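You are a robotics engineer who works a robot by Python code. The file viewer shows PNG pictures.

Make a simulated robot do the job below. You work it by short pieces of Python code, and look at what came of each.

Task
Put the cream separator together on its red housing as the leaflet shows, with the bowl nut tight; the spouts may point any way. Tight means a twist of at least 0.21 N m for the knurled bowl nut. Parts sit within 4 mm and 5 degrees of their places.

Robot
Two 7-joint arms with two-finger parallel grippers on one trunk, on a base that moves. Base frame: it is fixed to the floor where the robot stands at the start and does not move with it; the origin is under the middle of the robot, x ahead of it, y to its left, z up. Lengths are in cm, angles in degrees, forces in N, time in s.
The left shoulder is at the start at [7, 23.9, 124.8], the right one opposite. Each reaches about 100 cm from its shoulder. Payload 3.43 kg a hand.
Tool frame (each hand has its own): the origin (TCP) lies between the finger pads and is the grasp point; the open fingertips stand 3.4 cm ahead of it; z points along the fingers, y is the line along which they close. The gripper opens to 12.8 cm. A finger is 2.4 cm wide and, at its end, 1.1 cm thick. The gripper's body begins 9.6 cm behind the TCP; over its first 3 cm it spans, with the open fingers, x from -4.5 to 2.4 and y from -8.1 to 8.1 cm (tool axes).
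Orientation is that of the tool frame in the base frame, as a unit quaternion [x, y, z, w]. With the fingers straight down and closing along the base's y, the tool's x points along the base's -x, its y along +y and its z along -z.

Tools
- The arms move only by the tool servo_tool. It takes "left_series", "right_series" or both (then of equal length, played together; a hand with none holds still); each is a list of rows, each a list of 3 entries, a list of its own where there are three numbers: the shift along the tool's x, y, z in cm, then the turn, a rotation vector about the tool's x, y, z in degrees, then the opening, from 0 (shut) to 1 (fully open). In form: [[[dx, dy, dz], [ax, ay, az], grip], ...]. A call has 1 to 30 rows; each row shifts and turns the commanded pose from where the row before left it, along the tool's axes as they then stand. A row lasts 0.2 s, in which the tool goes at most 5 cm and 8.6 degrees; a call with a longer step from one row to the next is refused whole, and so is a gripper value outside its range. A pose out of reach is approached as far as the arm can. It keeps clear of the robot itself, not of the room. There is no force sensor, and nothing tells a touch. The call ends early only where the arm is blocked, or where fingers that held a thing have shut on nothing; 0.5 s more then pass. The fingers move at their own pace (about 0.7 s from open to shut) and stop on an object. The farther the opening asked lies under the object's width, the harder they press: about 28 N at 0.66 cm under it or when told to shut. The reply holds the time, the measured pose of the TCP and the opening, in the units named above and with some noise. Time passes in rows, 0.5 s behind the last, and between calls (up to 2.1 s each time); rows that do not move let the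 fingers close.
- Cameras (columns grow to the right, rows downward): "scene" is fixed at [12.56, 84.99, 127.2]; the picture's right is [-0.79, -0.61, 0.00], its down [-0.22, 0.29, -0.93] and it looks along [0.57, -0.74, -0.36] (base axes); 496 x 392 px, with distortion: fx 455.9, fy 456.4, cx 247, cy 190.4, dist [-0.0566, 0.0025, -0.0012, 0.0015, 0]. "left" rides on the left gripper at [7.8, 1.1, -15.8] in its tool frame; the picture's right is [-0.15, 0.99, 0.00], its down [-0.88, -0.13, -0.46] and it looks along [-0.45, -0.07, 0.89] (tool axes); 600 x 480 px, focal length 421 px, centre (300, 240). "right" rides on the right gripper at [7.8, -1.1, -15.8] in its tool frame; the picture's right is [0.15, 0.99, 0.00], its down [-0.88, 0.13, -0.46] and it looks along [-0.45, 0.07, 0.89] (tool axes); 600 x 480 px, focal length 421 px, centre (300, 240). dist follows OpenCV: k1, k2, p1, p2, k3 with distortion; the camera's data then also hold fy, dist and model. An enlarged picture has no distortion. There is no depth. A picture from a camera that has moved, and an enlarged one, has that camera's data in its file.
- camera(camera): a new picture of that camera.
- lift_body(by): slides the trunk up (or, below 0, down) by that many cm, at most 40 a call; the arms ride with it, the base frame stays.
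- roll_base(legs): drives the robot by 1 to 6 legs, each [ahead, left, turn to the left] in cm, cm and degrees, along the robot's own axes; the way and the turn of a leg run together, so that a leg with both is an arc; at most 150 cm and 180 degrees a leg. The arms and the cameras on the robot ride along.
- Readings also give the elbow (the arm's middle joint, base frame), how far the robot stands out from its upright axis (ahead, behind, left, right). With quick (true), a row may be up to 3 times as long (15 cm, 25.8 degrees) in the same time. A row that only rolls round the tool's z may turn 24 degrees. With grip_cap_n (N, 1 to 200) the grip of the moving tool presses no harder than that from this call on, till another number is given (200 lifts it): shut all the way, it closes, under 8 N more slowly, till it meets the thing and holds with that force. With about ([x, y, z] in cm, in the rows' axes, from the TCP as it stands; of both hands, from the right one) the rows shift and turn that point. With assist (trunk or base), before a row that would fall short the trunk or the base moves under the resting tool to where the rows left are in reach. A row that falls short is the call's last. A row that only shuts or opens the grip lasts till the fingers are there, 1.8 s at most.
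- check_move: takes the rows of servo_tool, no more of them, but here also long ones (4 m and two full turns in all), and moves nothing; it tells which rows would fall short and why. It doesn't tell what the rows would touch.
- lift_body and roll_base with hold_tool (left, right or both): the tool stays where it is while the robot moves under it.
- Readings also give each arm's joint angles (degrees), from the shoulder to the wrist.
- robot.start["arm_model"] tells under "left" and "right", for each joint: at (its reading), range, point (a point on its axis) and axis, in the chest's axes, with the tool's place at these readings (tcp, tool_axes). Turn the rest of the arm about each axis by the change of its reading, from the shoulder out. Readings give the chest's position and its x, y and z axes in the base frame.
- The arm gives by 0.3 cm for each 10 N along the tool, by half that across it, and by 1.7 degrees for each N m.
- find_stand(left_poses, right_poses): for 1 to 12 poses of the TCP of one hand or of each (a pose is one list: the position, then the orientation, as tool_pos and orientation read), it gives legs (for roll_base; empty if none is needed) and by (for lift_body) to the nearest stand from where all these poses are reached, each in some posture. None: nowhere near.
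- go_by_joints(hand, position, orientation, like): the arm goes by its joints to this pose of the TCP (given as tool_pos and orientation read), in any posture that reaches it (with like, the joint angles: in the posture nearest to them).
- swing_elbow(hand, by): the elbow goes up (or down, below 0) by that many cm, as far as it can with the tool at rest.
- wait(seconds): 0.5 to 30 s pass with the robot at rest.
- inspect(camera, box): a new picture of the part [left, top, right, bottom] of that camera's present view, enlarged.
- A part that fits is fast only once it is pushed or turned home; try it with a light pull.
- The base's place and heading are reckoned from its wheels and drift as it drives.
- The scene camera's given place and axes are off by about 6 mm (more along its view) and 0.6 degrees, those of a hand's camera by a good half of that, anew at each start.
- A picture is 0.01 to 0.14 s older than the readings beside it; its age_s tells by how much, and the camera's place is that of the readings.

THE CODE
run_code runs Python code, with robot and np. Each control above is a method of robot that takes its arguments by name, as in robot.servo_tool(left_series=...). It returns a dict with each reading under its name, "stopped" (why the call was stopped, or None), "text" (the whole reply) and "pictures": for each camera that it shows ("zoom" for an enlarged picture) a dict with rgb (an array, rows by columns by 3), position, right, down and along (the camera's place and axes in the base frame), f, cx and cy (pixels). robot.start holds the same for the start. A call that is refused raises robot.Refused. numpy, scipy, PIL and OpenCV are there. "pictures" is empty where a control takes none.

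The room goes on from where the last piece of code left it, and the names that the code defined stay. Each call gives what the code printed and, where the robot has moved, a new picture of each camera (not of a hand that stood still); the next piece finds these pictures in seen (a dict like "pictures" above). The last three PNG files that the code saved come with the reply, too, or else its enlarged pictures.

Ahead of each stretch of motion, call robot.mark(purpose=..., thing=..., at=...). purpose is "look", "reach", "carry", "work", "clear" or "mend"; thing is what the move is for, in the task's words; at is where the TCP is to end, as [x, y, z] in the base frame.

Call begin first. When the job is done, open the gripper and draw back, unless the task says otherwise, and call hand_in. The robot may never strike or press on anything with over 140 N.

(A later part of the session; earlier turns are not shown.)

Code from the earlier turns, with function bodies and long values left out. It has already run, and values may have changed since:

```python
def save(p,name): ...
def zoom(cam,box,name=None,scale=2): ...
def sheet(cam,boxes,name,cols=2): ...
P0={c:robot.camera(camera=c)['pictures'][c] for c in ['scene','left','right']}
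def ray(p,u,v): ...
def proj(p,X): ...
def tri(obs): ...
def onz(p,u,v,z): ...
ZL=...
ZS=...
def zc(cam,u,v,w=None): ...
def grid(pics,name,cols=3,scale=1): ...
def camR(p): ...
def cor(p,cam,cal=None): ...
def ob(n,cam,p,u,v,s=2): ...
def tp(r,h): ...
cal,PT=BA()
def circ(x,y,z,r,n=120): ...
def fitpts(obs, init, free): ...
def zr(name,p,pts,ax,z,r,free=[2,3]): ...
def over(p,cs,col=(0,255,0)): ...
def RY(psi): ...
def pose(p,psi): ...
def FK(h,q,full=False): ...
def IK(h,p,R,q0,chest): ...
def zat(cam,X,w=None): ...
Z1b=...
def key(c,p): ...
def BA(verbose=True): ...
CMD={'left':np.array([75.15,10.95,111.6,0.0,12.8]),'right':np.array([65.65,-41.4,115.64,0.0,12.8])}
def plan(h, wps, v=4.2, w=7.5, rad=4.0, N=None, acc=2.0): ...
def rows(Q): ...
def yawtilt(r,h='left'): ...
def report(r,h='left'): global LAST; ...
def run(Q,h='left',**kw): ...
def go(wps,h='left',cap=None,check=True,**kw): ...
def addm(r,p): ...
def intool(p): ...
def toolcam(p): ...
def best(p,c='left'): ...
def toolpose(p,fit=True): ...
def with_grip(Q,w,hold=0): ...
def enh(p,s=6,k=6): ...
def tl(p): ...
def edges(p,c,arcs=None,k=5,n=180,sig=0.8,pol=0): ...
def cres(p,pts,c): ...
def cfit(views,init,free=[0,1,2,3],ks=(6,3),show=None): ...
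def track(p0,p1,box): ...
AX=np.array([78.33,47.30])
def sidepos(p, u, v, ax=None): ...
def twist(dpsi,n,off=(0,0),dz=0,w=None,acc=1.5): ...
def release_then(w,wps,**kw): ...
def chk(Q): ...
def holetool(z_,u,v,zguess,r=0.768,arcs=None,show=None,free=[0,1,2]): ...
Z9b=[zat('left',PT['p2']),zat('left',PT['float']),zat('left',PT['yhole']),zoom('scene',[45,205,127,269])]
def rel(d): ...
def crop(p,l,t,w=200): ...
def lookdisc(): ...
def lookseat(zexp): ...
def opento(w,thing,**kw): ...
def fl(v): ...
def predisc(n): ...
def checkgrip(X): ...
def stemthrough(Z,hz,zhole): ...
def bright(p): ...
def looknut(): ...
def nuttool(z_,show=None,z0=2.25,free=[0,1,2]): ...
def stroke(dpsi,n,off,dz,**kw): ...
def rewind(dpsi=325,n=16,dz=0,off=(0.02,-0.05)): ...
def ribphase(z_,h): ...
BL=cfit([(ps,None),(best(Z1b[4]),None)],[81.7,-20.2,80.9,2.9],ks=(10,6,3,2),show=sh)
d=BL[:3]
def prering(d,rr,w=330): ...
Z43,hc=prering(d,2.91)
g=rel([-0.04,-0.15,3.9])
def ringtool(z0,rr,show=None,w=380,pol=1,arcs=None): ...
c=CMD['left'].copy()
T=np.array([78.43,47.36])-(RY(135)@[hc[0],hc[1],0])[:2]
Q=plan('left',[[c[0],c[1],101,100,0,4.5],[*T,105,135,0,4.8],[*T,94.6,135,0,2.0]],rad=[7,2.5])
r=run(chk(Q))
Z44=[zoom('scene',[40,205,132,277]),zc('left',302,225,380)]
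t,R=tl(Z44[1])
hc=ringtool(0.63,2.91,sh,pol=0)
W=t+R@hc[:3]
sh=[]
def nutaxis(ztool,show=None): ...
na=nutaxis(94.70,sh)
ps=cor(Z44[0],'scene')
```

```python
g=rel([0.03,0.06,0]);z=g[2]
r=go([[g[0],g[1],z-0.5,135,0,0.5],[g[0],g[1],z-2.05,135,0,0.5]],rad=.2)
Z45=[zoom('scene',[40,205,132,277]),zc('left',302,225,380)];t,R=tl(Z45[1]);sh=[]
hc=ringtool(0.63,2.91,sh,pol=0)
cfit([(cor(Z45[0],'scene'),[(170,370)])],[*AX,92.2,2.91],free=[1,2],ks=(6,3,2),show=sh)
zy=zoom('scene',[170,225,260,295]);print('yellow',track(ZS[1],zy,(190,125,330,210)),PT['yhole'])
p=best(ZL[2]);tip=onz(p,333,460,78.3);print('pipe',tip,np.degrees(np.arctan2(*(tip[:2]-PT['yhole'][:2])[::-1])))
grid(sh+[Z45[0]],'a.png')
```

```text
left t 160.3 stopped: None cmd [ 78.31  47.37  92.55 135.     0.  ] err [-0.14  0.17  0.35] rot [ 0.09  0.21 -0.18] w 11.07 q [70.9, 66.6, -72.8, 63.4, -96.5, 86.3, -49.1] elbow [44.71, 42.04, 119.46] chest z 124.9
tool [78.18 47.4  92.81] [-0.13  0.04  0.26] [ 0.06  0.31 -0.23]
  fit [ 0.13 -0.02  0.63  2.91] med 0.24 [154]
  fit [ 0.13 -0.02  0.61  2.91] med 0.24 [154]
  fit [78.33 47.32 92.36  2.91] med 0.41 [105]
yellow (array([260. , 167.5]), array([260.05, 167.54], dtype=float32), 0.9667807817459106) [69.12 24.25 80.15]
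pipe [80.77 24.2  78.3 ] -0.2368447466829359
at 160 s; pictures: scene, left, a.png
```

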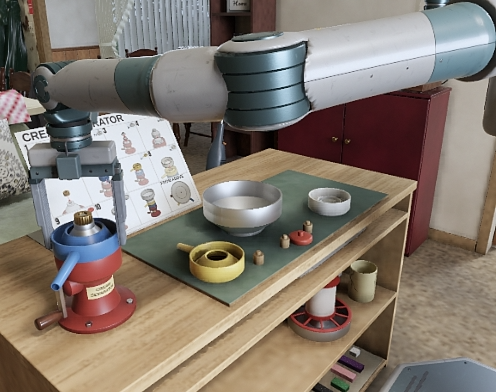

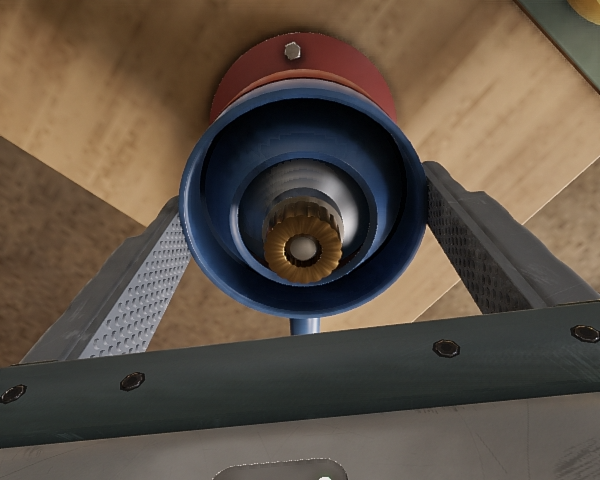

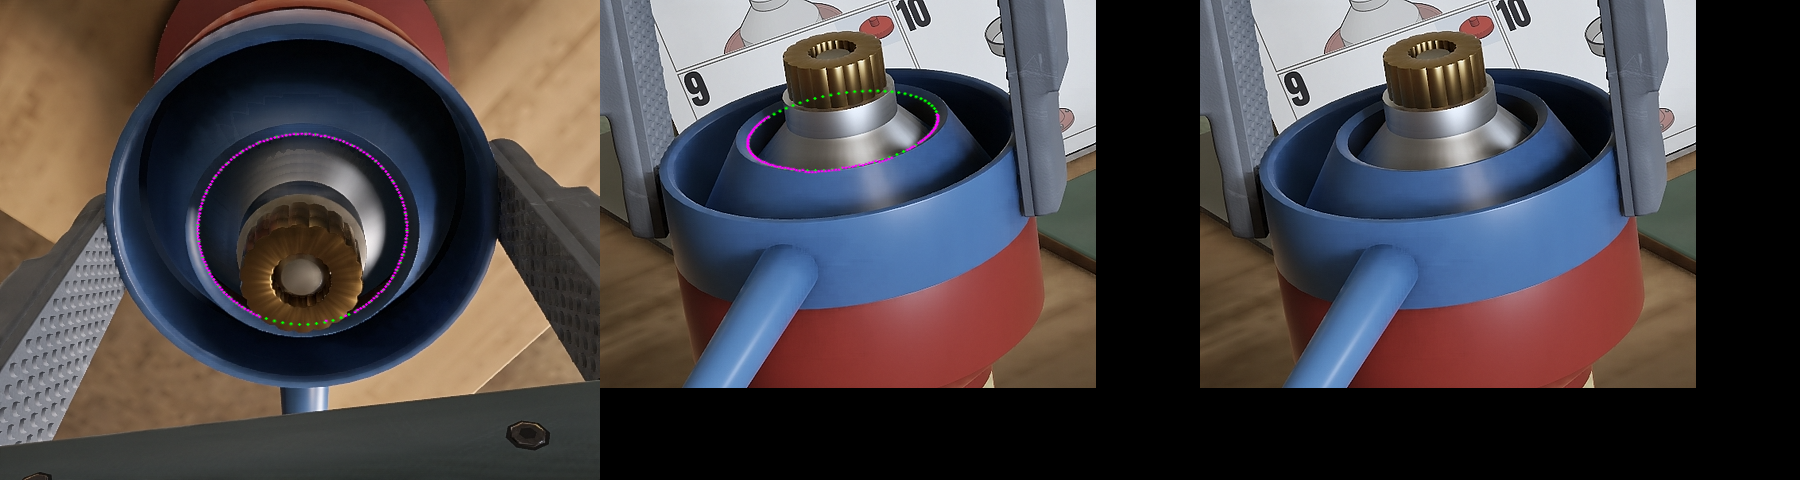

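```python
opento(12.8,'blue spout')
d=PT['yhole'];robot.mark(purpose='reach',thing='yellow spout',at=fl([d[0],d[1],81.6]))
c=CMD['left'].copy()
Q=plan('left',[[c[0],c[1],103,135,12.8,4],[d[0]+.2,d[1]+.05,97,175,12.8,4.5],[d[0]+.2,d[1]+.05,85.3,175,12.8,2.8]],rad=[2.5,5]);r=run(chk(Q))
Z46,hc=prering(d,2.11)
```

```text
left t 161.6 stopped: None cmd [ 78.31  47.37  92.55 135.    12.8 ] err [-0.23 -0.05  0.12] rot [-0.02  0.26 -0.28] w 12.77 q [70.6, 66.6, -72.8, 63.6, -96.5, 86.2, -48.9] elbow [44.4, 42.02, 119.12] chest z 124.89
rows 14
left t 164.9 stopped: None cmd [ 69.32  24.3   85.3  175.    12.8 ] err [-0.28 -0.1   0.04] rot [ 0.02  0.46 -0.04] w 12.77 q [62.2, 69.3, -79.8, 108.5, -104.3, 78.3, 35.0] elbow [41.64, 42.71, 117.0] chest z 124.75
tool [69.08 24.14 85.44] [-0.24 -0.16  0.14] [0.04 0.52 0.06]
expected [ 0.08 -0.11  5.29]
  fit [ 0.09 -0.11  5.29  2.11] med 0.25 [180]
  fit [ 0.07 -0.11  5.37  2.11] med 0.24 [180]
at 165 s; pictures: scene, left, a.png
```

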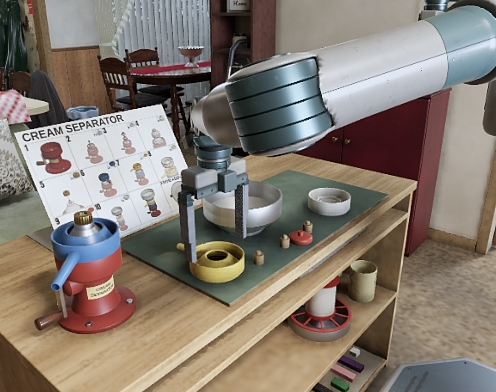

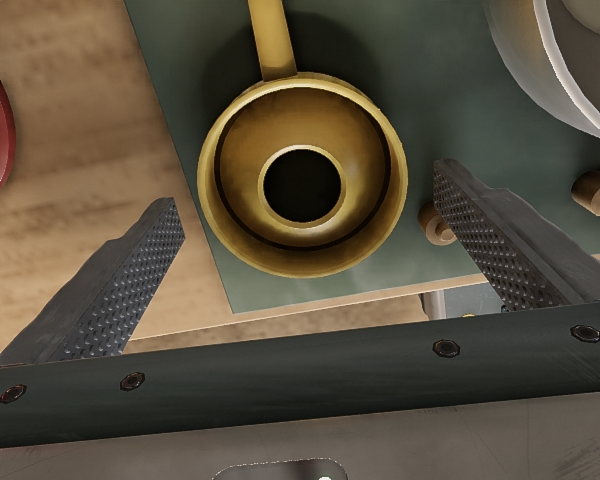

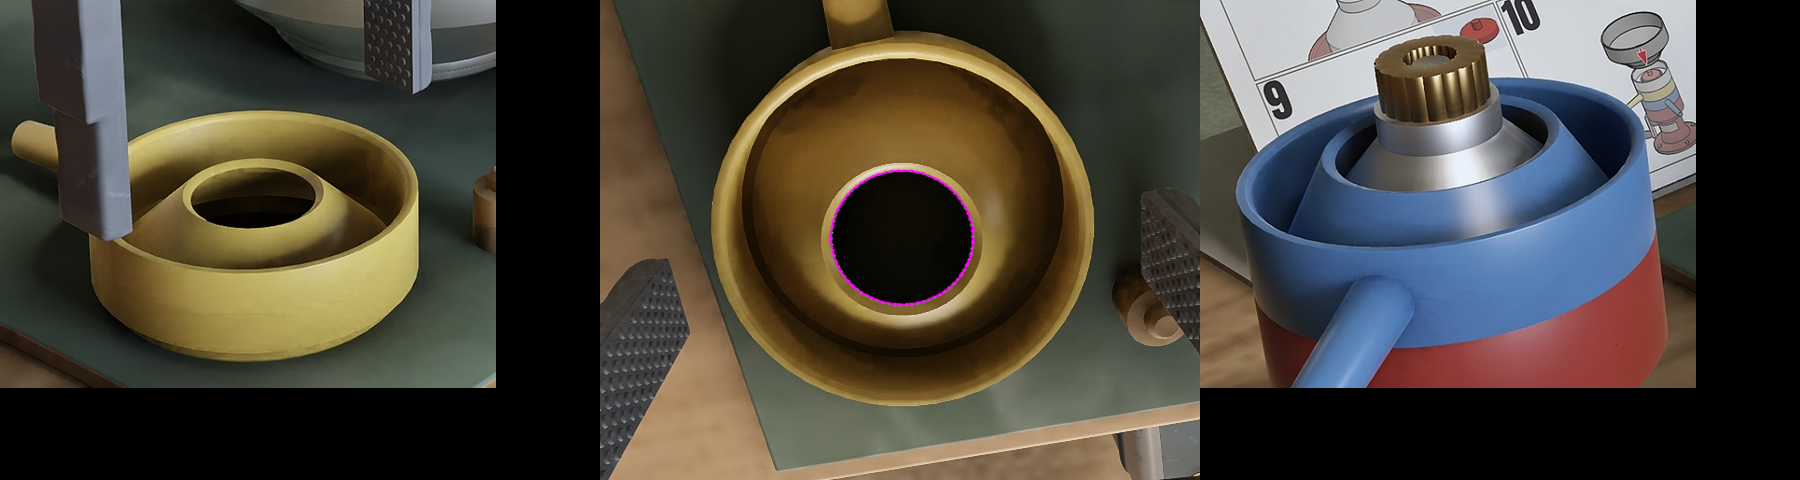

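```python
g=rel([0.08,-0.1,3.9]);c=CMD['left'].copy()
r=run(with_grip(plan('left',[[g[0],g[1],c[2]-1.3,175,12.8,1.2],[*g,175,12.8,1.5]],rad=.5),0))
hc=ringtool(1.43,2.11)
assert 10.8<r['left_width']<11.4 and abs(hc[2]-1.45)<0.3
robot.mark(purpose='carry',thing='yellow spout',at=[78.33,47.3,96.0])
c=CMD['left'].copy();T=np.array([78.45,47.32])-(RY(175)@[hc[0],hc[1],0])[:2]
Q=plan('left',[[c[0],c[1],102,175,0,4.2],[*T,104,175,0,4],[*T,97.5,175,0,1.8]],rad=[8,2.5]);r=run(chk(Q))
Z47=[zoom('scene',[36,190,128,262]),zc('left',302,225,380)];t,R=tl(Z47[1]);sh=[]
hc=ringtool(1.43,2.11,sh,pol=0);W=t+R@hc[:3];print(W)
hs=cfit([(cor(Z47[0],'scene'),None)],[*W,2.11],free=[1,2],ks=(5,3,2),show=sh)
na=nutaxis((t[2]+hs[2]+hc[2])/2,sh);print('offset',na[:2]-hc[:2],RY(175)@np.r_[na[:2]-hc[:2],0])
grid(sh,'a.png')
```

```text
left t 167.2 stopped: None cmd [ 69.41  24.39  81.4  175.     0.  ] err [-0.32  0.06  0.15] rot [-0.22  0.12 -0.04] w 11.12 q [58.7, 67.9, -80.7, 105.6, -106.8, 74.1, 34.3] elbow [41.92, 42.61, 115.28] chest z 124.75
  fit [-0.03 -0.03  1.43  2.11] med 0.25 [180]
  fit [-0.05 -0.03  1.47  2.11] med 0.23 [180]
rows 16
left t 170.9 stopped: None cmd [ 78.49  47.29  97.5  175.     0.  ] err [-0.31  0.02  0.1 ] rot [-0.34  0.13 -0.04] w 11.12 q [76.1, 67.4, -73.2, 64.9, -96.2, 91.3, -8.2] elbow [44.41, 42.33, 121.04] chest z 124.76
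tool [78.29 47.33 97.65] [-0.2   0.05  0.15] [-0.15  0.26  0.13]
  fit [-0.02 -0.03  1.43  2.11] med 0.24 [179]
  fit [-0.04 -0.03  1.46  2.11] med 0.24 [179]
[78.25 47.36 96.19]
  fit [78.25 47.27 96.27  2.11] med 0.26 [180]
  fit [ 0.02 -0.06  2.54  0.73] med 1.02 [176]
offset [ 0.06 -0.03] [0.06 0.03 0.  ]
at 171 s; pictures: scene, left, a.png
```

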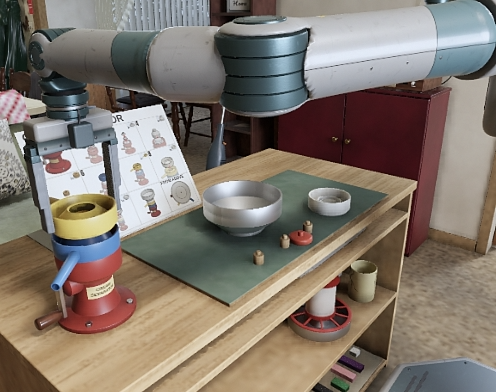

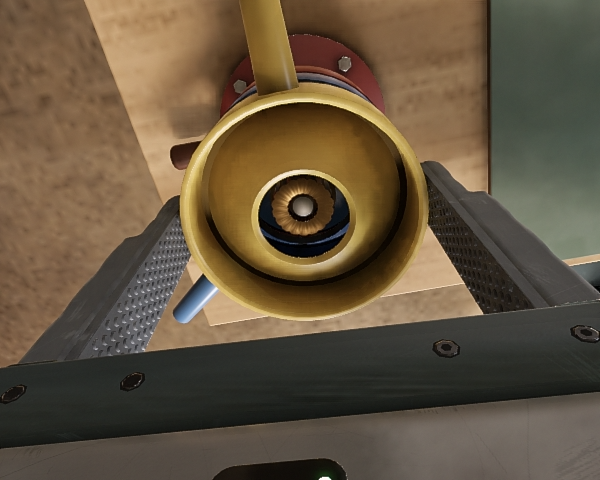

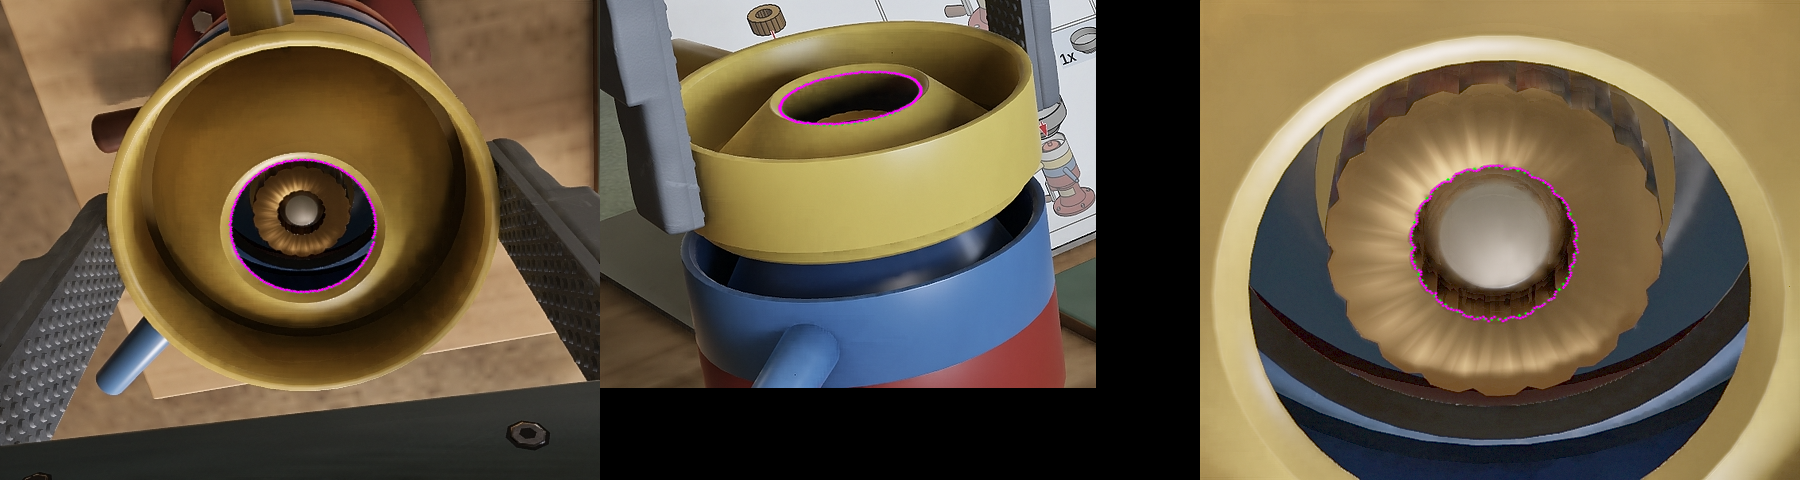

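```python
g=rel([0.06,-0.03,0]);z=g[2]
r=go([[g[0],g[1],z-0.5,175,0,0.5],[g[0],g[1],z-1.88,175,0,0.5]],rad=.2)
Z48=[zoom('scene',[36,190,128,262]),zc('left',302,225,380)];t,R=tl(Z48[1]);sh=[]
hc=ringtool(1.43,2.11,sh,pol=0)
cfit([(cor(Z48[0],'scene'),[(170,370)])],[*AX,94.6,2.11],free=[1,2],ks=(5,3,2),show=sh)
zy=zoom('scene',[300,165,380,230]);print('chamber',track(ZS[5],zy,(55,170,230,300)),PT['chole'])
grid(sh+[Z48[0]],'a.png')
```

```text
left t 172.4 stopped: None cmd [ 78.56  47.31  95.62 175.     0.  ] err [-0.3  -0.06  0.25] rot [0.12 0.22 0.07] w 11.12 q [74.6, 66.8, -73.5, 64.0, -96.5, 89.6, -8.4] elbow [44.77, 41.98, 120.47] chest z 124.72
tool [78.4  47.26 96.06] [-0.15 -0.05  0.44] [0.12 0.36 0.11]
  fit [-0.02 -0.03  1.43  2.11] med 0.23 [180]
  fit [-0.03 -0.03  1.44  2.11] med 0.24 [180]
  fit [78.33 47.32 94.65  2.11] med 0.51 [112]
chamber (array([142.5, 235. ]), array([142.07, 235.23], dtype=float32), 0.9499720931053162) [ 66.39 -17.98  78.52]
at 172 s; pictures: scene, left, a.png
```

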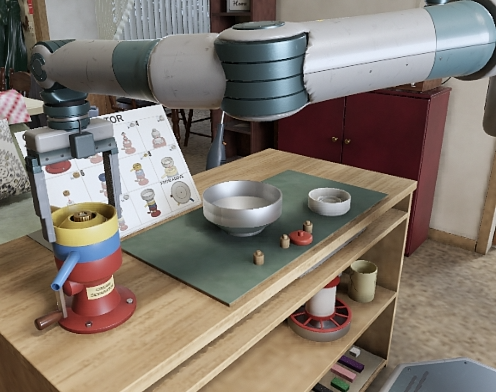

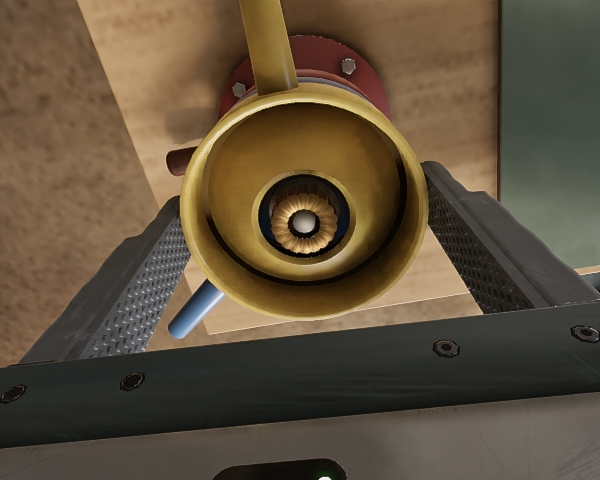

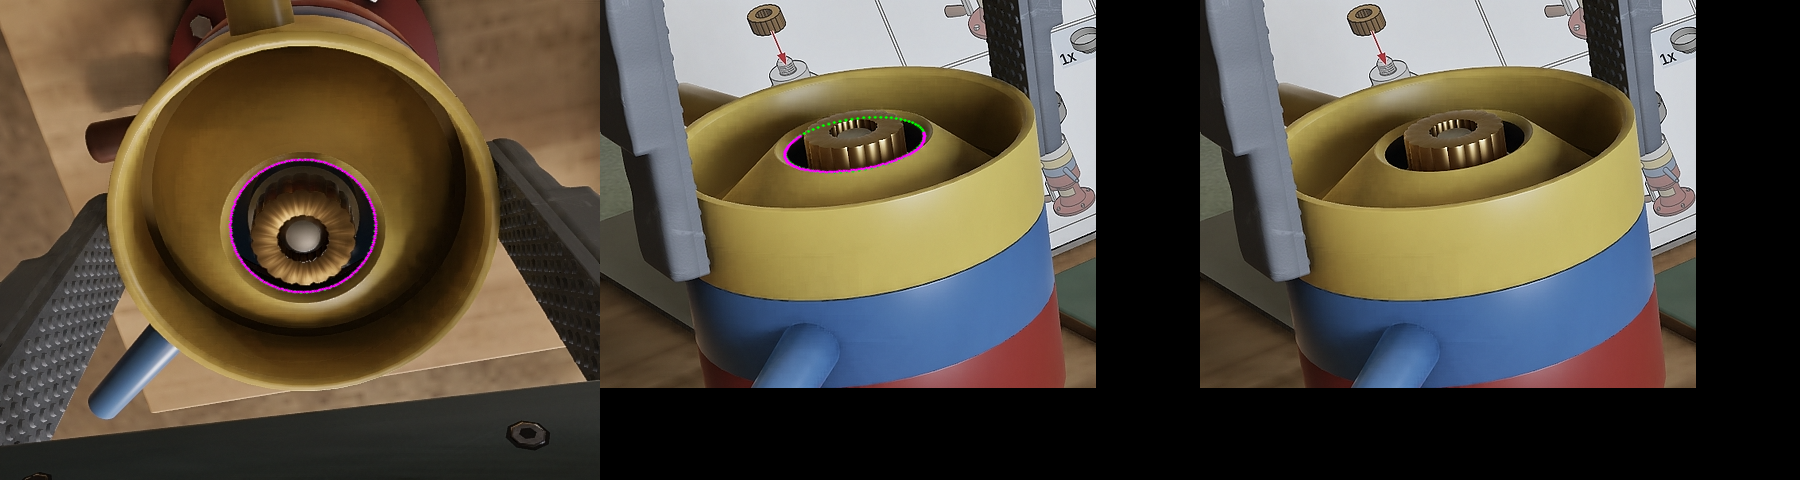

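```python
opento(12.8,'yellow spout')
d=PT['chole'];robot.mark(purpose='reach',thing='float chamber',at=fl([d[0],d[1],81.75]))
c=CMD['left'].copy()
Q=plan('left',[[c[0],c[1],104,175,12.8,4],[d[0]+.25,d[1]+.08,95,150,12.8,4.8],[d[0]+.25,d[1]+.08,85.3,150,12.8,2.8]],rad=[2.5,4]);r=run(chk(Q))
Z49=[zat('scene',d),zat('left',d,330),zat('left',d),zoom('scene',[36,190,128,262])];t,R=tl(Z49[1]);sh=[]
e=R.T@(d-t);print('expected',e)
hh=cfit([(toolcam(Z49[2]),None,1)],[*e,0.29],free=[0,1],ks=(25,10,4));hh=cfit([(toolcam(Z49[2]),None,1)],hh,free=[0,1,3],ks=(4,2),show=sh)
hr=cfit([(toolcam(Z49[1]),[(170,370)],-1)],[hh[0],hh[1],hh[2]-2.2,5.6],free=[0,1,2],ks=(6,3,2),show=sh)
grid([Z49[0],sh[1],Z49[3]],'a.png')
```

```text
left t 173.2 stopped: None cmd [ 78.56  47.31  95.62 175.    12.8 ] err [-0.18  0.08  0.03] rot [0.12 0.22 0.07] w 12.81 q [74.4, 66.8, -73.5, 64.0, -96.5, 89.4, -8.4] elbow [44.79, 42.05, 120.34] chest z 124.71
rows 21
left t 178.6 stopped: None cmd [ 66.64 -17.9   85.3  150.    12.8 ] err [-0.23  0.08  0.06] rot [ 0.11 -0.03  0.09] w 12.81 q [66.7, 20.8, -87.1, 112.3, -112.4, 93.1, 60.6] elbow [63.18, 15.97, 108.65] chest z 124.74
tool [ 66.37 -17.99  85.54] [-0.27 -0.09  0.24] [0.18 0.1  0.18]
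expected [ 0.03 -0.    7.02]
  fit [0.04 0.14 7.02 0.29] med 0.73 [180]
  fit [0.04 0.14 7.02 0.3 ] med 0.22 [180]
  fit [0.03 0.13 4.82 5.6 ] med 0.25 [104]
at 179 s; pictures: scene, left, a.png
```

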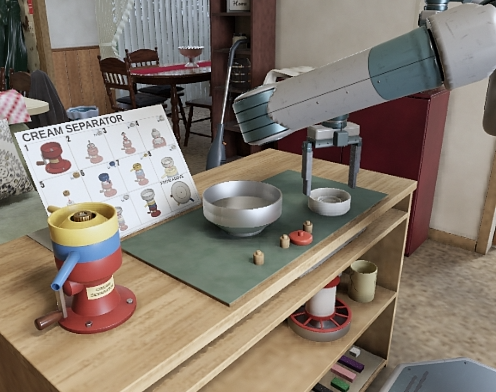

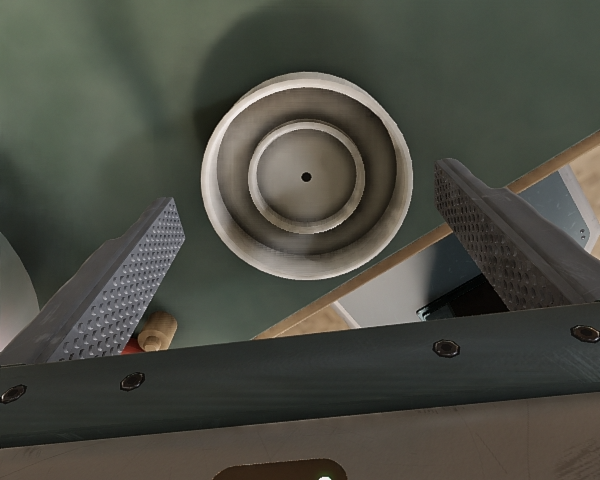

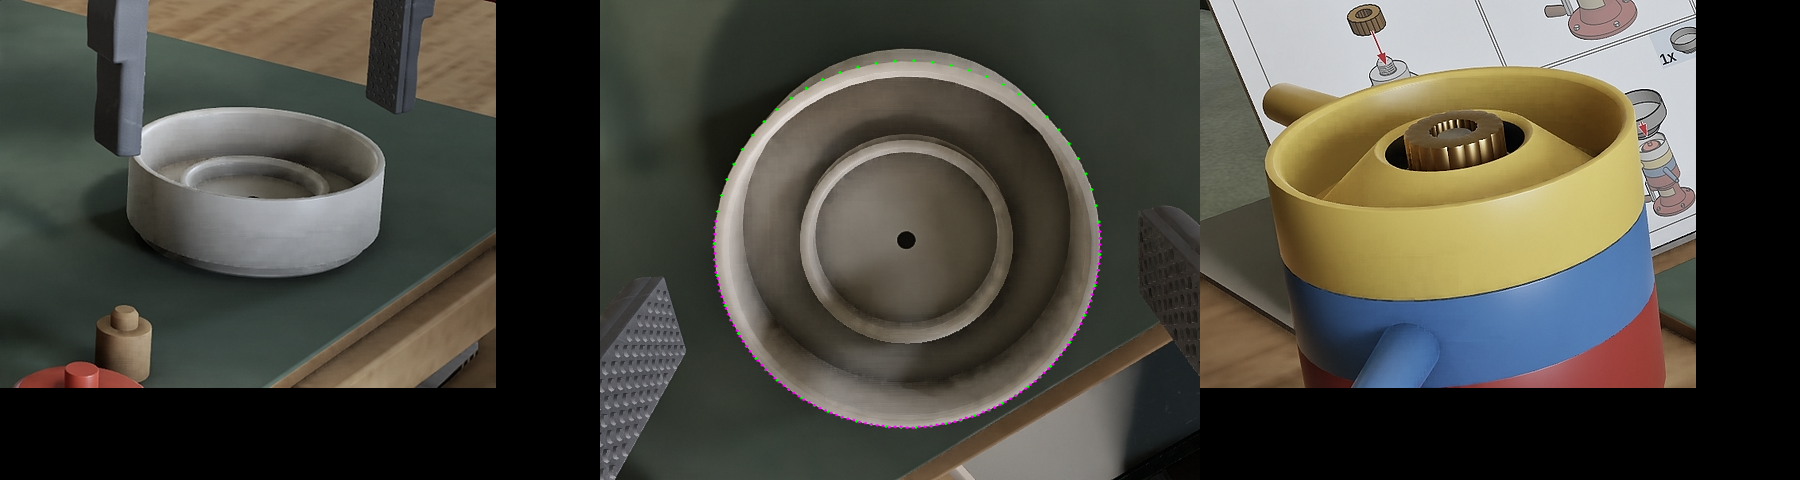

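```python
g=rel([0.03,0.14,3.8]);c=CMD['left'].copy()
r=run(with_grip(plan('left',[[g[0],g[1],c[2]-1.3,150,12.8,1.2],[*g,150,12.8,1.5]],rad=.5),0))
hc=ringtool(1.0,5.6,pol=-1,arcs=[(200,340)])
assert 10.8<r['left_width']<11.4 and abs(hc[2]-1.0)<0.35
robot.mark(purpose='carry',thing='float chamber',at=[78.33,47.3,99.25])
c=CMD['left'].copy();T=np.array([78.52,47.31])-(RY(150)@[hc[0],hc[1],0])[:2]
Q=plan('left',[[c[0],c[1],97,150,0,4.2],[*T,106,150,0,4.8],[*T,100.7,150,0,1.8]],rad=[6,2.5]);r=run(chk(Q))
Z50=[zoom('scene',[32,172,124,244]),zc('left',302,225,380),zat('left',PT['bolt2']),zc('left',302,205)];t,R=tl(Z50[1]);sh=[]
hh=cfit([(toolcam(Z50[3]),None,1)],[hc[0],hc[1],hc[2]+2.2,0.3],free=[0,1],ks=(20,8,3));W=t+R@hh[:3];print(W)
hs=cfit([(cor(Z50[0],'scene'),[(15,165)])],[W[0],W[1],W[2]+2.2,5.58],free=[1,2],ks=(5,3,2),show=sh)
print('bolt2 predicted',proj(cor(Z50[2],'left'),PT['bolt2']))
grid(sh+[Z50[1],Z50[2]],'a.png')
```

```text
left t 181.3 stopped: None cmd [ 66.6  -18.04  81.5  150.     0.  ] err [-0.18  0.03  0.1 ] rot [ 0.2   0.3  -0.02] w 11.07 q [63.8, 20.3, -89.0, 109.2, -115.9, 90.4, 58.8] elbow [62.36, 15.75, 106.64] chest z 124.74
  fit [-0.05 -0.03  1.    5.6 ] med 0.23 [72]
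  fit [-0.03 -0.02  0.97  5.6 ] med 0.17 [72]
rows 22
left t 186.9 stopped: None cmd [ 78.54  47.28 100.7  150.     0.  ] err [-0.24 -0.03  0.06] rot [ 0.2   0.3  -0.02] w 11.07 q [79.0, 67.4, -72.3, 65.3, -97.2, 95.1, -32.8] elbow [44.36, 42.17, 121.93] chest z 124.76
tool [ 78.3   47.4  100.91] [-0.24  0.12  0.21] [0.26 0.31 0.07]
  fit [-0.02 -0.01  3.17  0.3 ] med 0.26 [180]
[78.27 47.44 97.73]
  fit [78.27 47.36 99.93  5.58] med 0.25 [53]
bolt2 predicted [[300.19 245.03]]
at 187 s; pictures: scene, left, a.png
```

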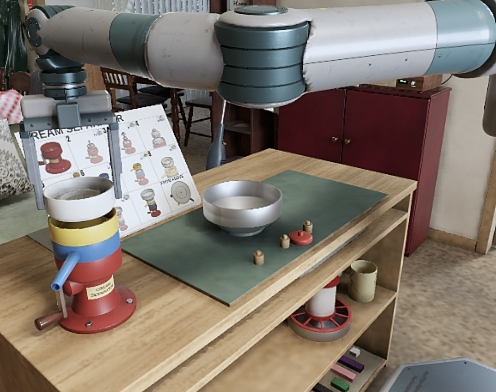

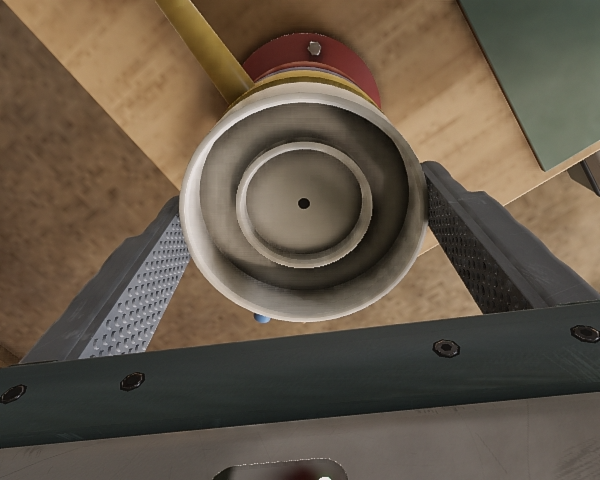

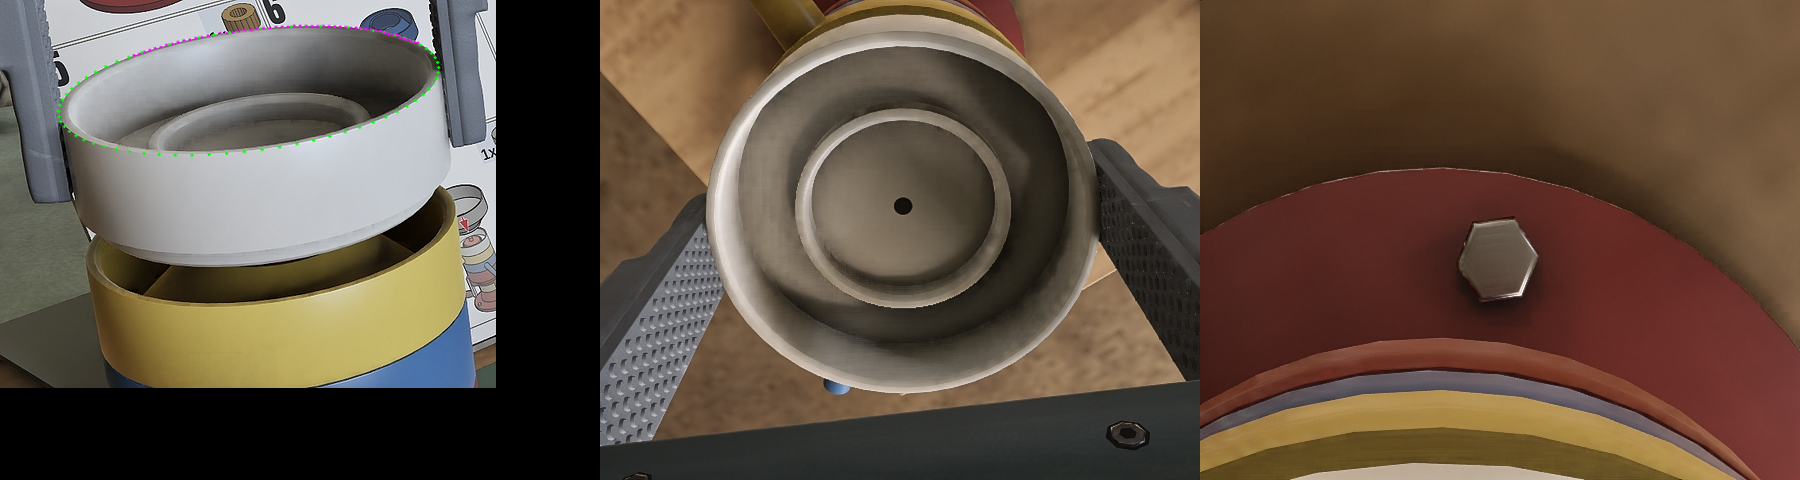

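```python
g=rel([0,0.01,0]);z=g[2]
r=go([[g[0],g[1],z-1.85,150,0,0.5]])
Z51=[zoom('scene',[32,172,124,244]),zc('left',302,225,380)];t,R=tl(Z51[1]);sh=[]
hs=cfit([(cor(Z51[0],'scene'),[(15,165)])],[*AX,98.25,5.58],free=[1,2],ks=(5,3,2),show=sh)
ri=cfit([(toolcam(Z51[1]),[(20,160)],1)],[-0.02,-0.02,2.5,2.93],free=[2,3],ks=(6,3,2),show=sh)
zy=zoom('scene',[240,210,320,274]);print('float',track(ZS[2],zy,(330,115,440,215)),PT['float'])
p=best(Z9b[1]);cfit([(p,[(100,200)])],[*PT['float'][:2],78.25,.62],free=[2],ks=(6,3,2),show=sh)
grid(sh+[Z51[0],zy],'a.png')
```

```text
left t 188.7 stopped: None cmd [ 78.53  47.27  98.85 150.     0.  ] err [-0.25 -0.06  0.22] rot [ 0.17  0.19 -0.02] w 11.07 q [77.2, 67.4, -72.4, 65.3, -97.0, 93.0, -32.8] elbow [44.34, 42.2, 121.29] chest z 124.76
tool [78.33 47.2  99.1 ] [-0.2  -0.07  0.25] [0.21 0.16 0.27]
  fit [78.33 47.28 98.19  5.58] med 0.25 [56]
  fit [-0.02 -0.02  2.63  2.89] med 0.22 [67]
float (array([385., 165.]), array([385.38, 165.61], dtype=float32), 0.8900189995765686) [62.53  2.62 79.25]
  fit [62.53  2.62 77.97  0.62] med 0.41 [32]
at 189 s; pictures: scene, left, a.png
```

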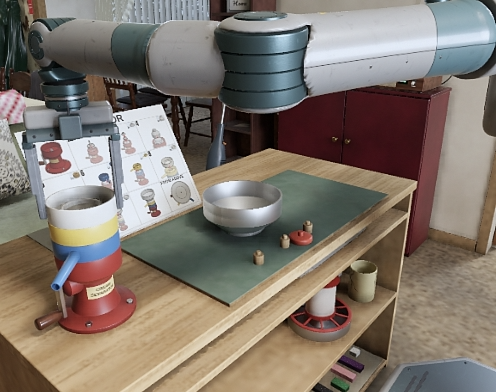

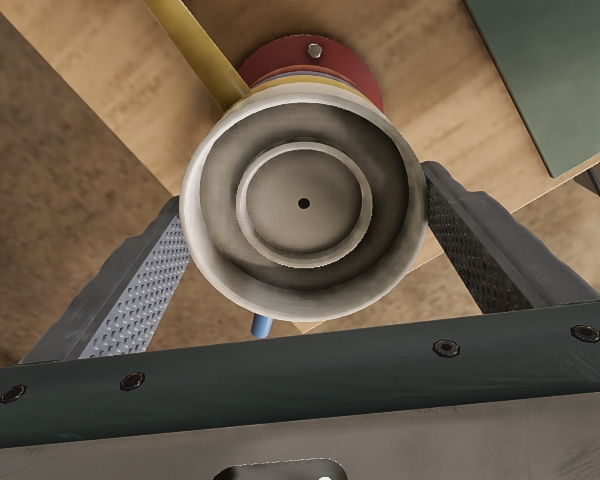

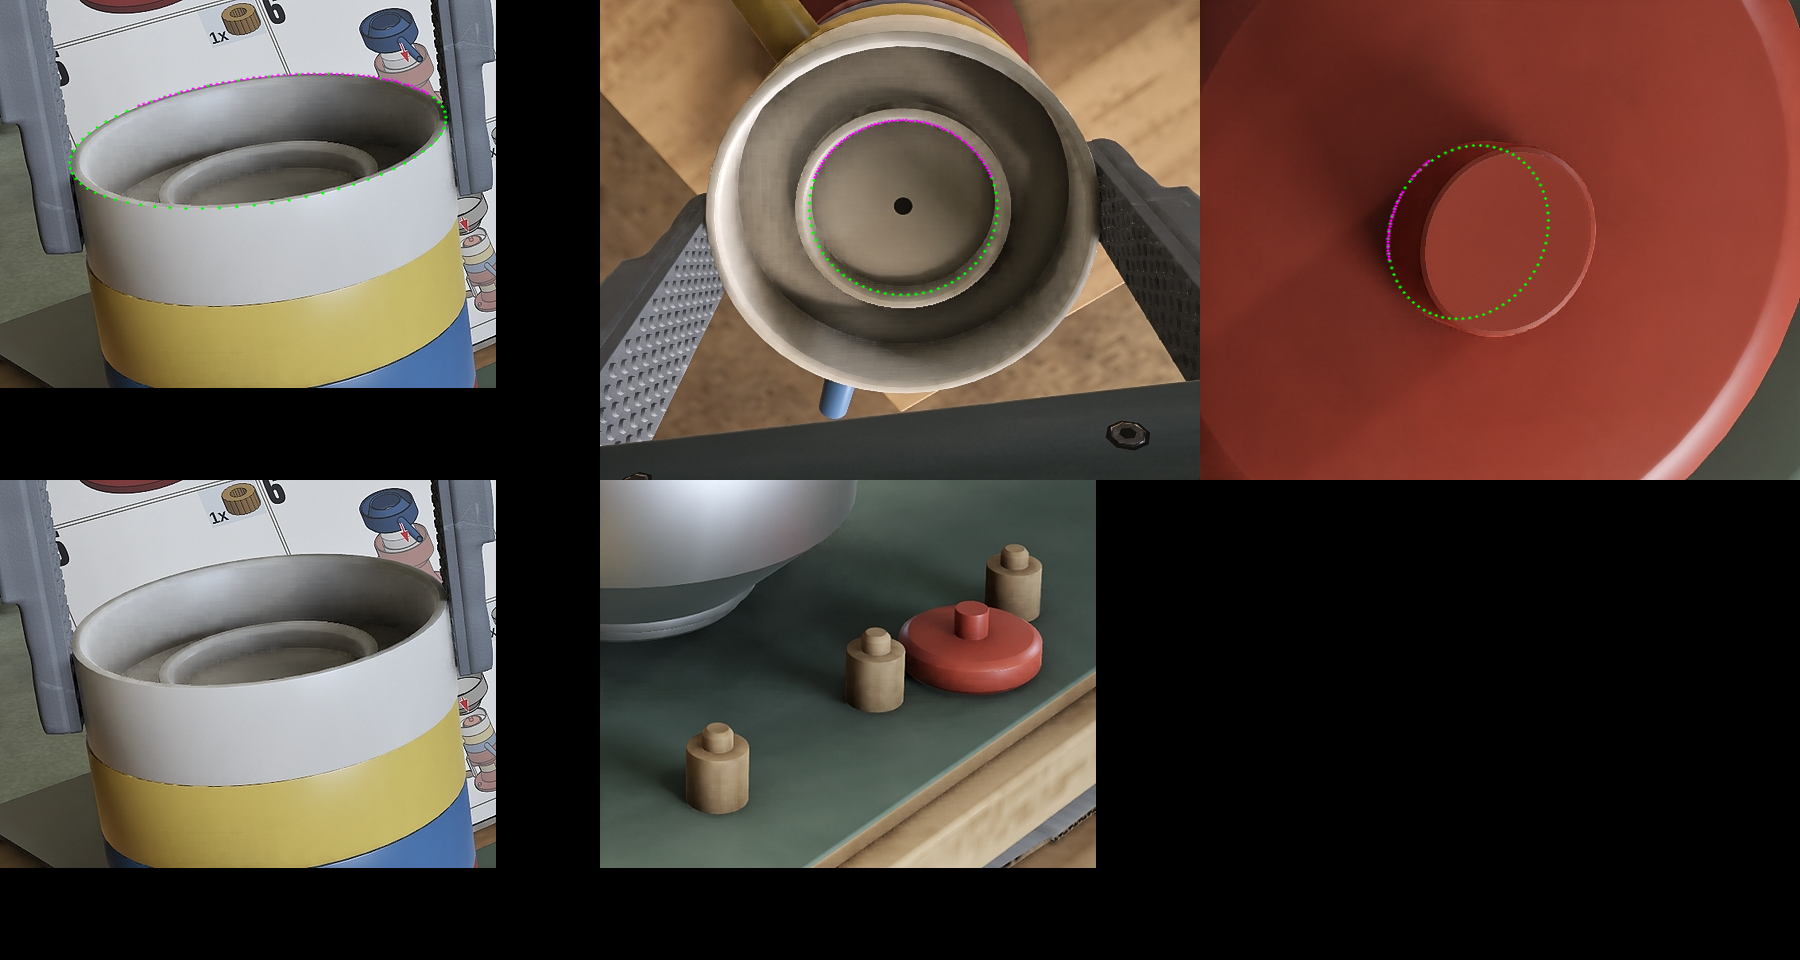

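```python
opento(12.8,'float chamber')
d=PT['float'];robot.mark(purpose='reach',thing='red float',at=fl([d[0],d[1],81.75]))
c=CMD['left'].copy()
Q=plan('left',[[c[0],c[1],106.5,150,12.8,4],[d[0]+.25,d[1]+.03,96,130,3.2,4.8],[d[0]+.25,d[1]+.03,83.5,130,3.2,2.8]],rad=[2.5,4]);r=run(chk(Q))
Z52=[zat('scene',d),zat('left',d,200),zat('left',d),zoom('scene',[32,172,124,244])];t,R=tl(Z52[1]);sh=[]
e=R.T@(d-t);print('expected',e)
hr=cfit([(toolcam(Z52[1]),[(30,150),(235,305)])],[e[0],e[1],e[2]+1.8,2.7],free=[0,1,3],ks=(10,6,3),show=sh)
print(proj(cor(Z52[0],'scene'),[t+R@x for x in np.array([[-1.15,-1.67,3.4],[-1.15,1.67,3.4]])]))
grid([Z52[0],sh[0],Z52[2]],'a.png')
```

```text
left t 189.2 stopped: None cmd [ 78.53  47.27  98.85 150.    12.8 ] err [-0.21 -0.08  0.18] rot [ 0.06  0.22 -0.02] w 12.79 q [77.2, 67.3, -72.5, 65.2, -97.0, 93.1, -32.8] elbow [44.6, 42.5, 121.19] chest z 124.76
rows 18
left t 194.0 stopped: None cmd [ 62.78   2.65  83.5  130.     3.2 ] err [-0.36 -0.02 -0.02] rot [-0.05 -0.1  -0.21] w 3.17 q [60.8, 50.2, -85.1, 127.0, -115.7, 87.1, 26.7] elbow [51.54, 34.53, 110.23] chest z 124.69
tool [62.53  2.63 83.57] [-0.25 -0.02  0.07] [ 0.12  0.12 -0.04]
expected [0.02 0.   4.33]
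  fit [0.02 0.01 6.13 2.79] med 0.52 [83]
[[211.67 193.4 ]
 [299.55 191.97]]
at 194 s; pictures: scene, left, a.png
```

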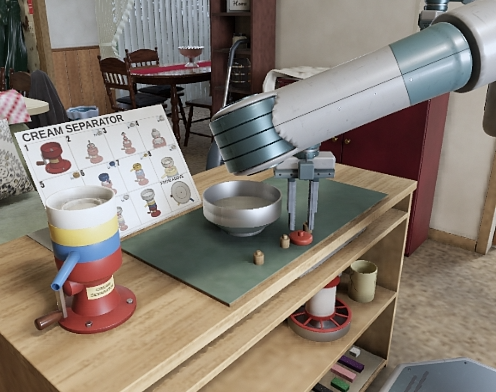

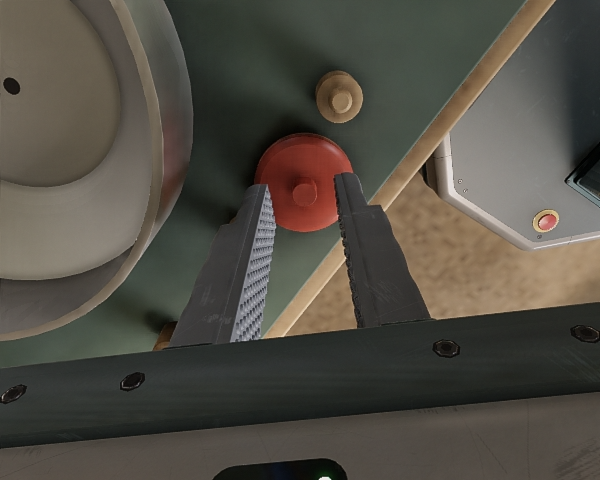

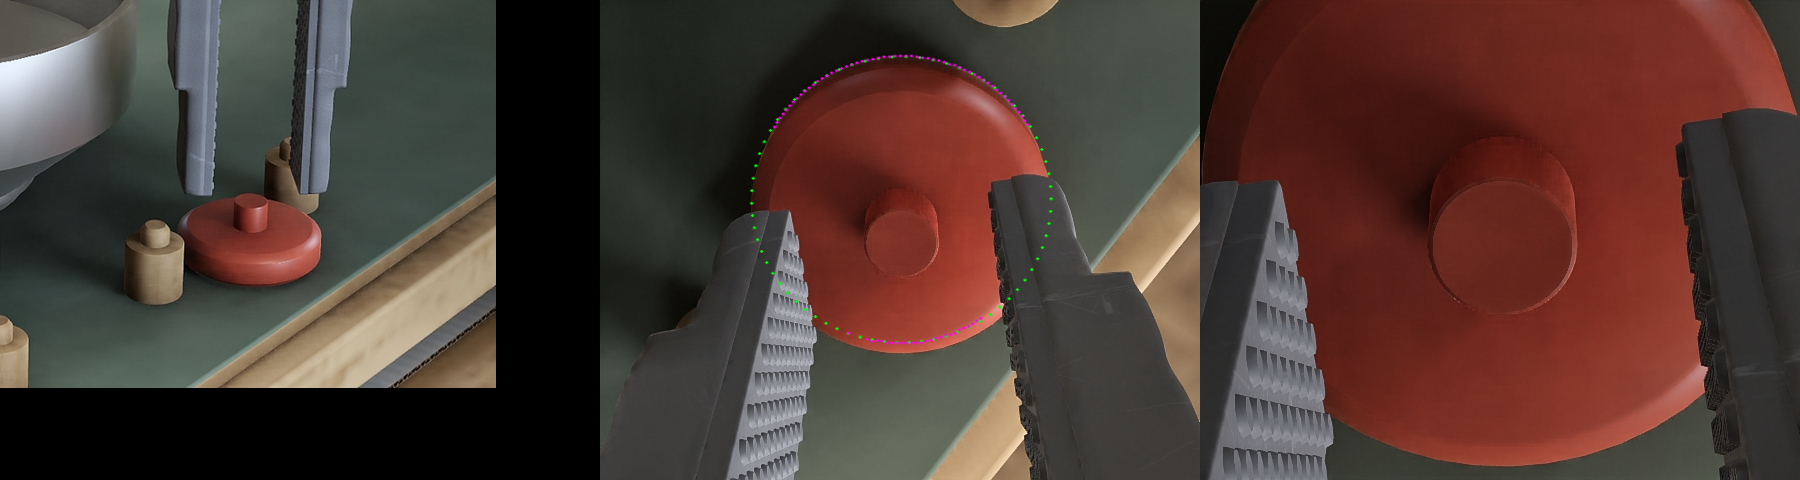

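```python
k=onz(toolcam(Z52[2]),303,247,4.33);print(k)
ZT=[zat('left',PT['tank']),zoom('left',[0,0,300,240]),zoom('left',[0,120,300,360])]
g=rel([k[0],k[1]+.01,1.82])
r=run(with_grip(plan('left',[[*g,130,2.8,0.8]]),0),grip_cap_n=12)
assert 1.0<r['left_width']<1.5
robot.mark(purpose='carry',thing='red float',at=[78.33,47.3,101.0])
c=CMD['left'].copy();T=np.array([78.53,47.31])
Q=plan('left',[[c[0],c[1],97,130,0,4.2],[75,38,107.5,130,0,4.5],[*T,107.5,130,0,3.5],[*T,102.2,130,0,1.8]],rad=[6,4,2.2]);r=run(chk(Q))
Z53=[zoom('scene',[32,172,124,244]),zc('left',302,200,340),zc('left',302,205)];t,R=tl(Z53[1]);sh=[]
cr=cfit([(toolcam(Z53[1]),[(-15,20),(165,200),(255,280)],-1)],[0,0,t[2]-98.15,5.6],free=[0,1,2],ks=(8,4,2),show=sh)
grid([Z53[0],sh[0],bright(Z53[2])],'a.png')
```

```text
[-0.03  0.02  4.33]
left t 197.0 stopped: None cmd [ 62.74   2.65  81.68 130.     0.  ] err [-0.26  0.06  0.27] rot [-0.01  0.26 -0.05] w 1.2 q [59.2, 49.8, -85.7, 125.5, -117.3, 85.9, 26.0] elbow [51.5, 34.39, 109.33] chest z 124.69
rows 20
left t 202.2 stopped: None cmd [ 78.53  47.31 102.2  130.     0.  ] err [-0.28  0.03  0.03] rot [ 0.15  0.31 -0.05] w 1.2 q [79.3, 67.2, -70.1, 65.1, -98.2, 97.4, -53.2] elbow [44.76, 42.27, 122.26] chest z 124.71
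tool [ 78.34  47.22 102.21] [-0.19 -0.09  0.01] [ 0.16  0.38 -0.03]
  fit [ 0.04 -0.    4.22  5.6 ] med 0.29 [44]
at 202 s; pictures: scene, left, a.png
```

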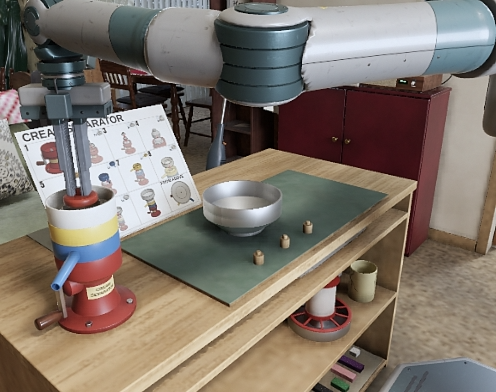

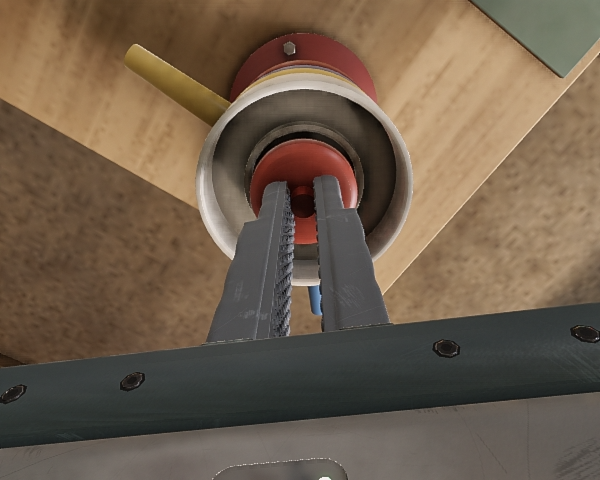

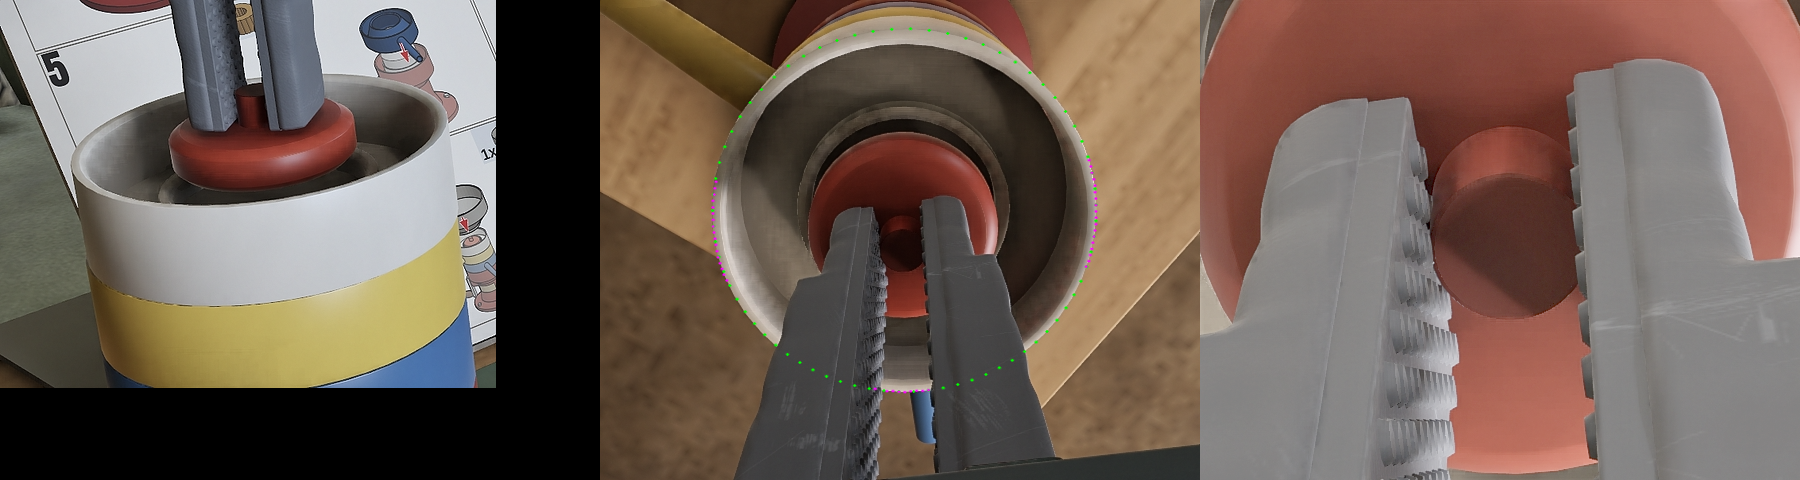

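```python
k=onz(toolcam(Z53[2]),308,247,2.55);print(k,sidepos(Z53[0],252,88));dxy=cr[:2]-k[:2];assert np.linalg.norm(dxy)<0.2
g=rel([*dxy,0]);z=g[2]
r=go([[g[0],g[1],z-0.4,130,0,0.4],[g[0],g[1],z-1.42,130,0,0.4]],rad=.2)
Z54=[zoom('scene',[32,172,124,244]),zc('left',302,200,340),zc('left',302,205)];t,R=tl(Z54[1]);sh=[]
a,b,m=track(Z53[0],Z54[0],(190,80,330,160));print(m,sidepos(Z54[0],*b)-sidepos(Z53[0],*a))
cr2=cfit([(toolcam(Z54[1]),[(-15,20),(165,200),(255,280)],-1)],[0,0,2.85,5.6],free=[0,1,2],ks=(8,4,2),show=sh)
zt=zoom('scene',[195,170,295,250]);pt=cor(zt,'scene');pl=best(Z1b[3]);tk=PT['tank'];print(tk)
TR=cfit([(pt,[(10,170)]),(pl,[(130,380)])],[tk[0],tk[1],85.9,9.5],ks=(8,4,2),show=sh)
TI=cfit([(pl,[(20,200)],1)],[TR[0],TR[1],TR[2],9.15],free=[3],ks=(4,2),show=sh)
TW=cfit([(pt,[(200,340)])],[TR[0],TR[1],81.4,TR[3]],free=[2],ks=(8,4,2),show=sh)
TWi=cfit([(pt,[(40,140)])],[TR[0],TR[1],81.6,TI[3]],free=[2],ks=(8,4,2))
TB=cfit([(pt,[(230,310)])],[TR[0],TR[1],76.85,5.0],free=[3],ks=(6,4,2),show=sh)
grid([Z54[0]]+sh,'a.png',4,.85)
```

```text
[ 0.1  -0.03  2.55] [ 0.05 99.82]
left t 203.6 stopped: None cmd [ 78.47  47.34 100.78 130.     0.  ] err [-0.14 -0.03  0.22] rot [ 0.15  0.31 -0.05] w 1.2 q [79.5, 67.4, -72.9, 65.2, -96.9, 95.1, -53.0] elbow [44.84, 42.3, 122.12] chest z 124.74
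tool [ 78.42  47.22 101.02] [-0.06 -0.12  0.24] [ 0.23  0.43 -0.06]
0.7735050320625305 [-0.02 -1.3 ]
  fit [-0.   -0.02  2.92  5.6 ] med 0.32 [44]
[77.41  5.55 78.57]
  fit [77.46  5.48 85.69  9.57] med 0.23 [50, 128]
  fit [77.46  5.48 85.69  9.19] med 0.28 [84]
  fit [77.46  5.48 81.44  9.57] med 0.23 [46]
  fit [77.46  5.48 81.51  9.19] med 0.25 [27]
  fit [77.46  5.48 76.85  4.88] med 0.25 [20]
at 204 s; pictures: scene, left
```

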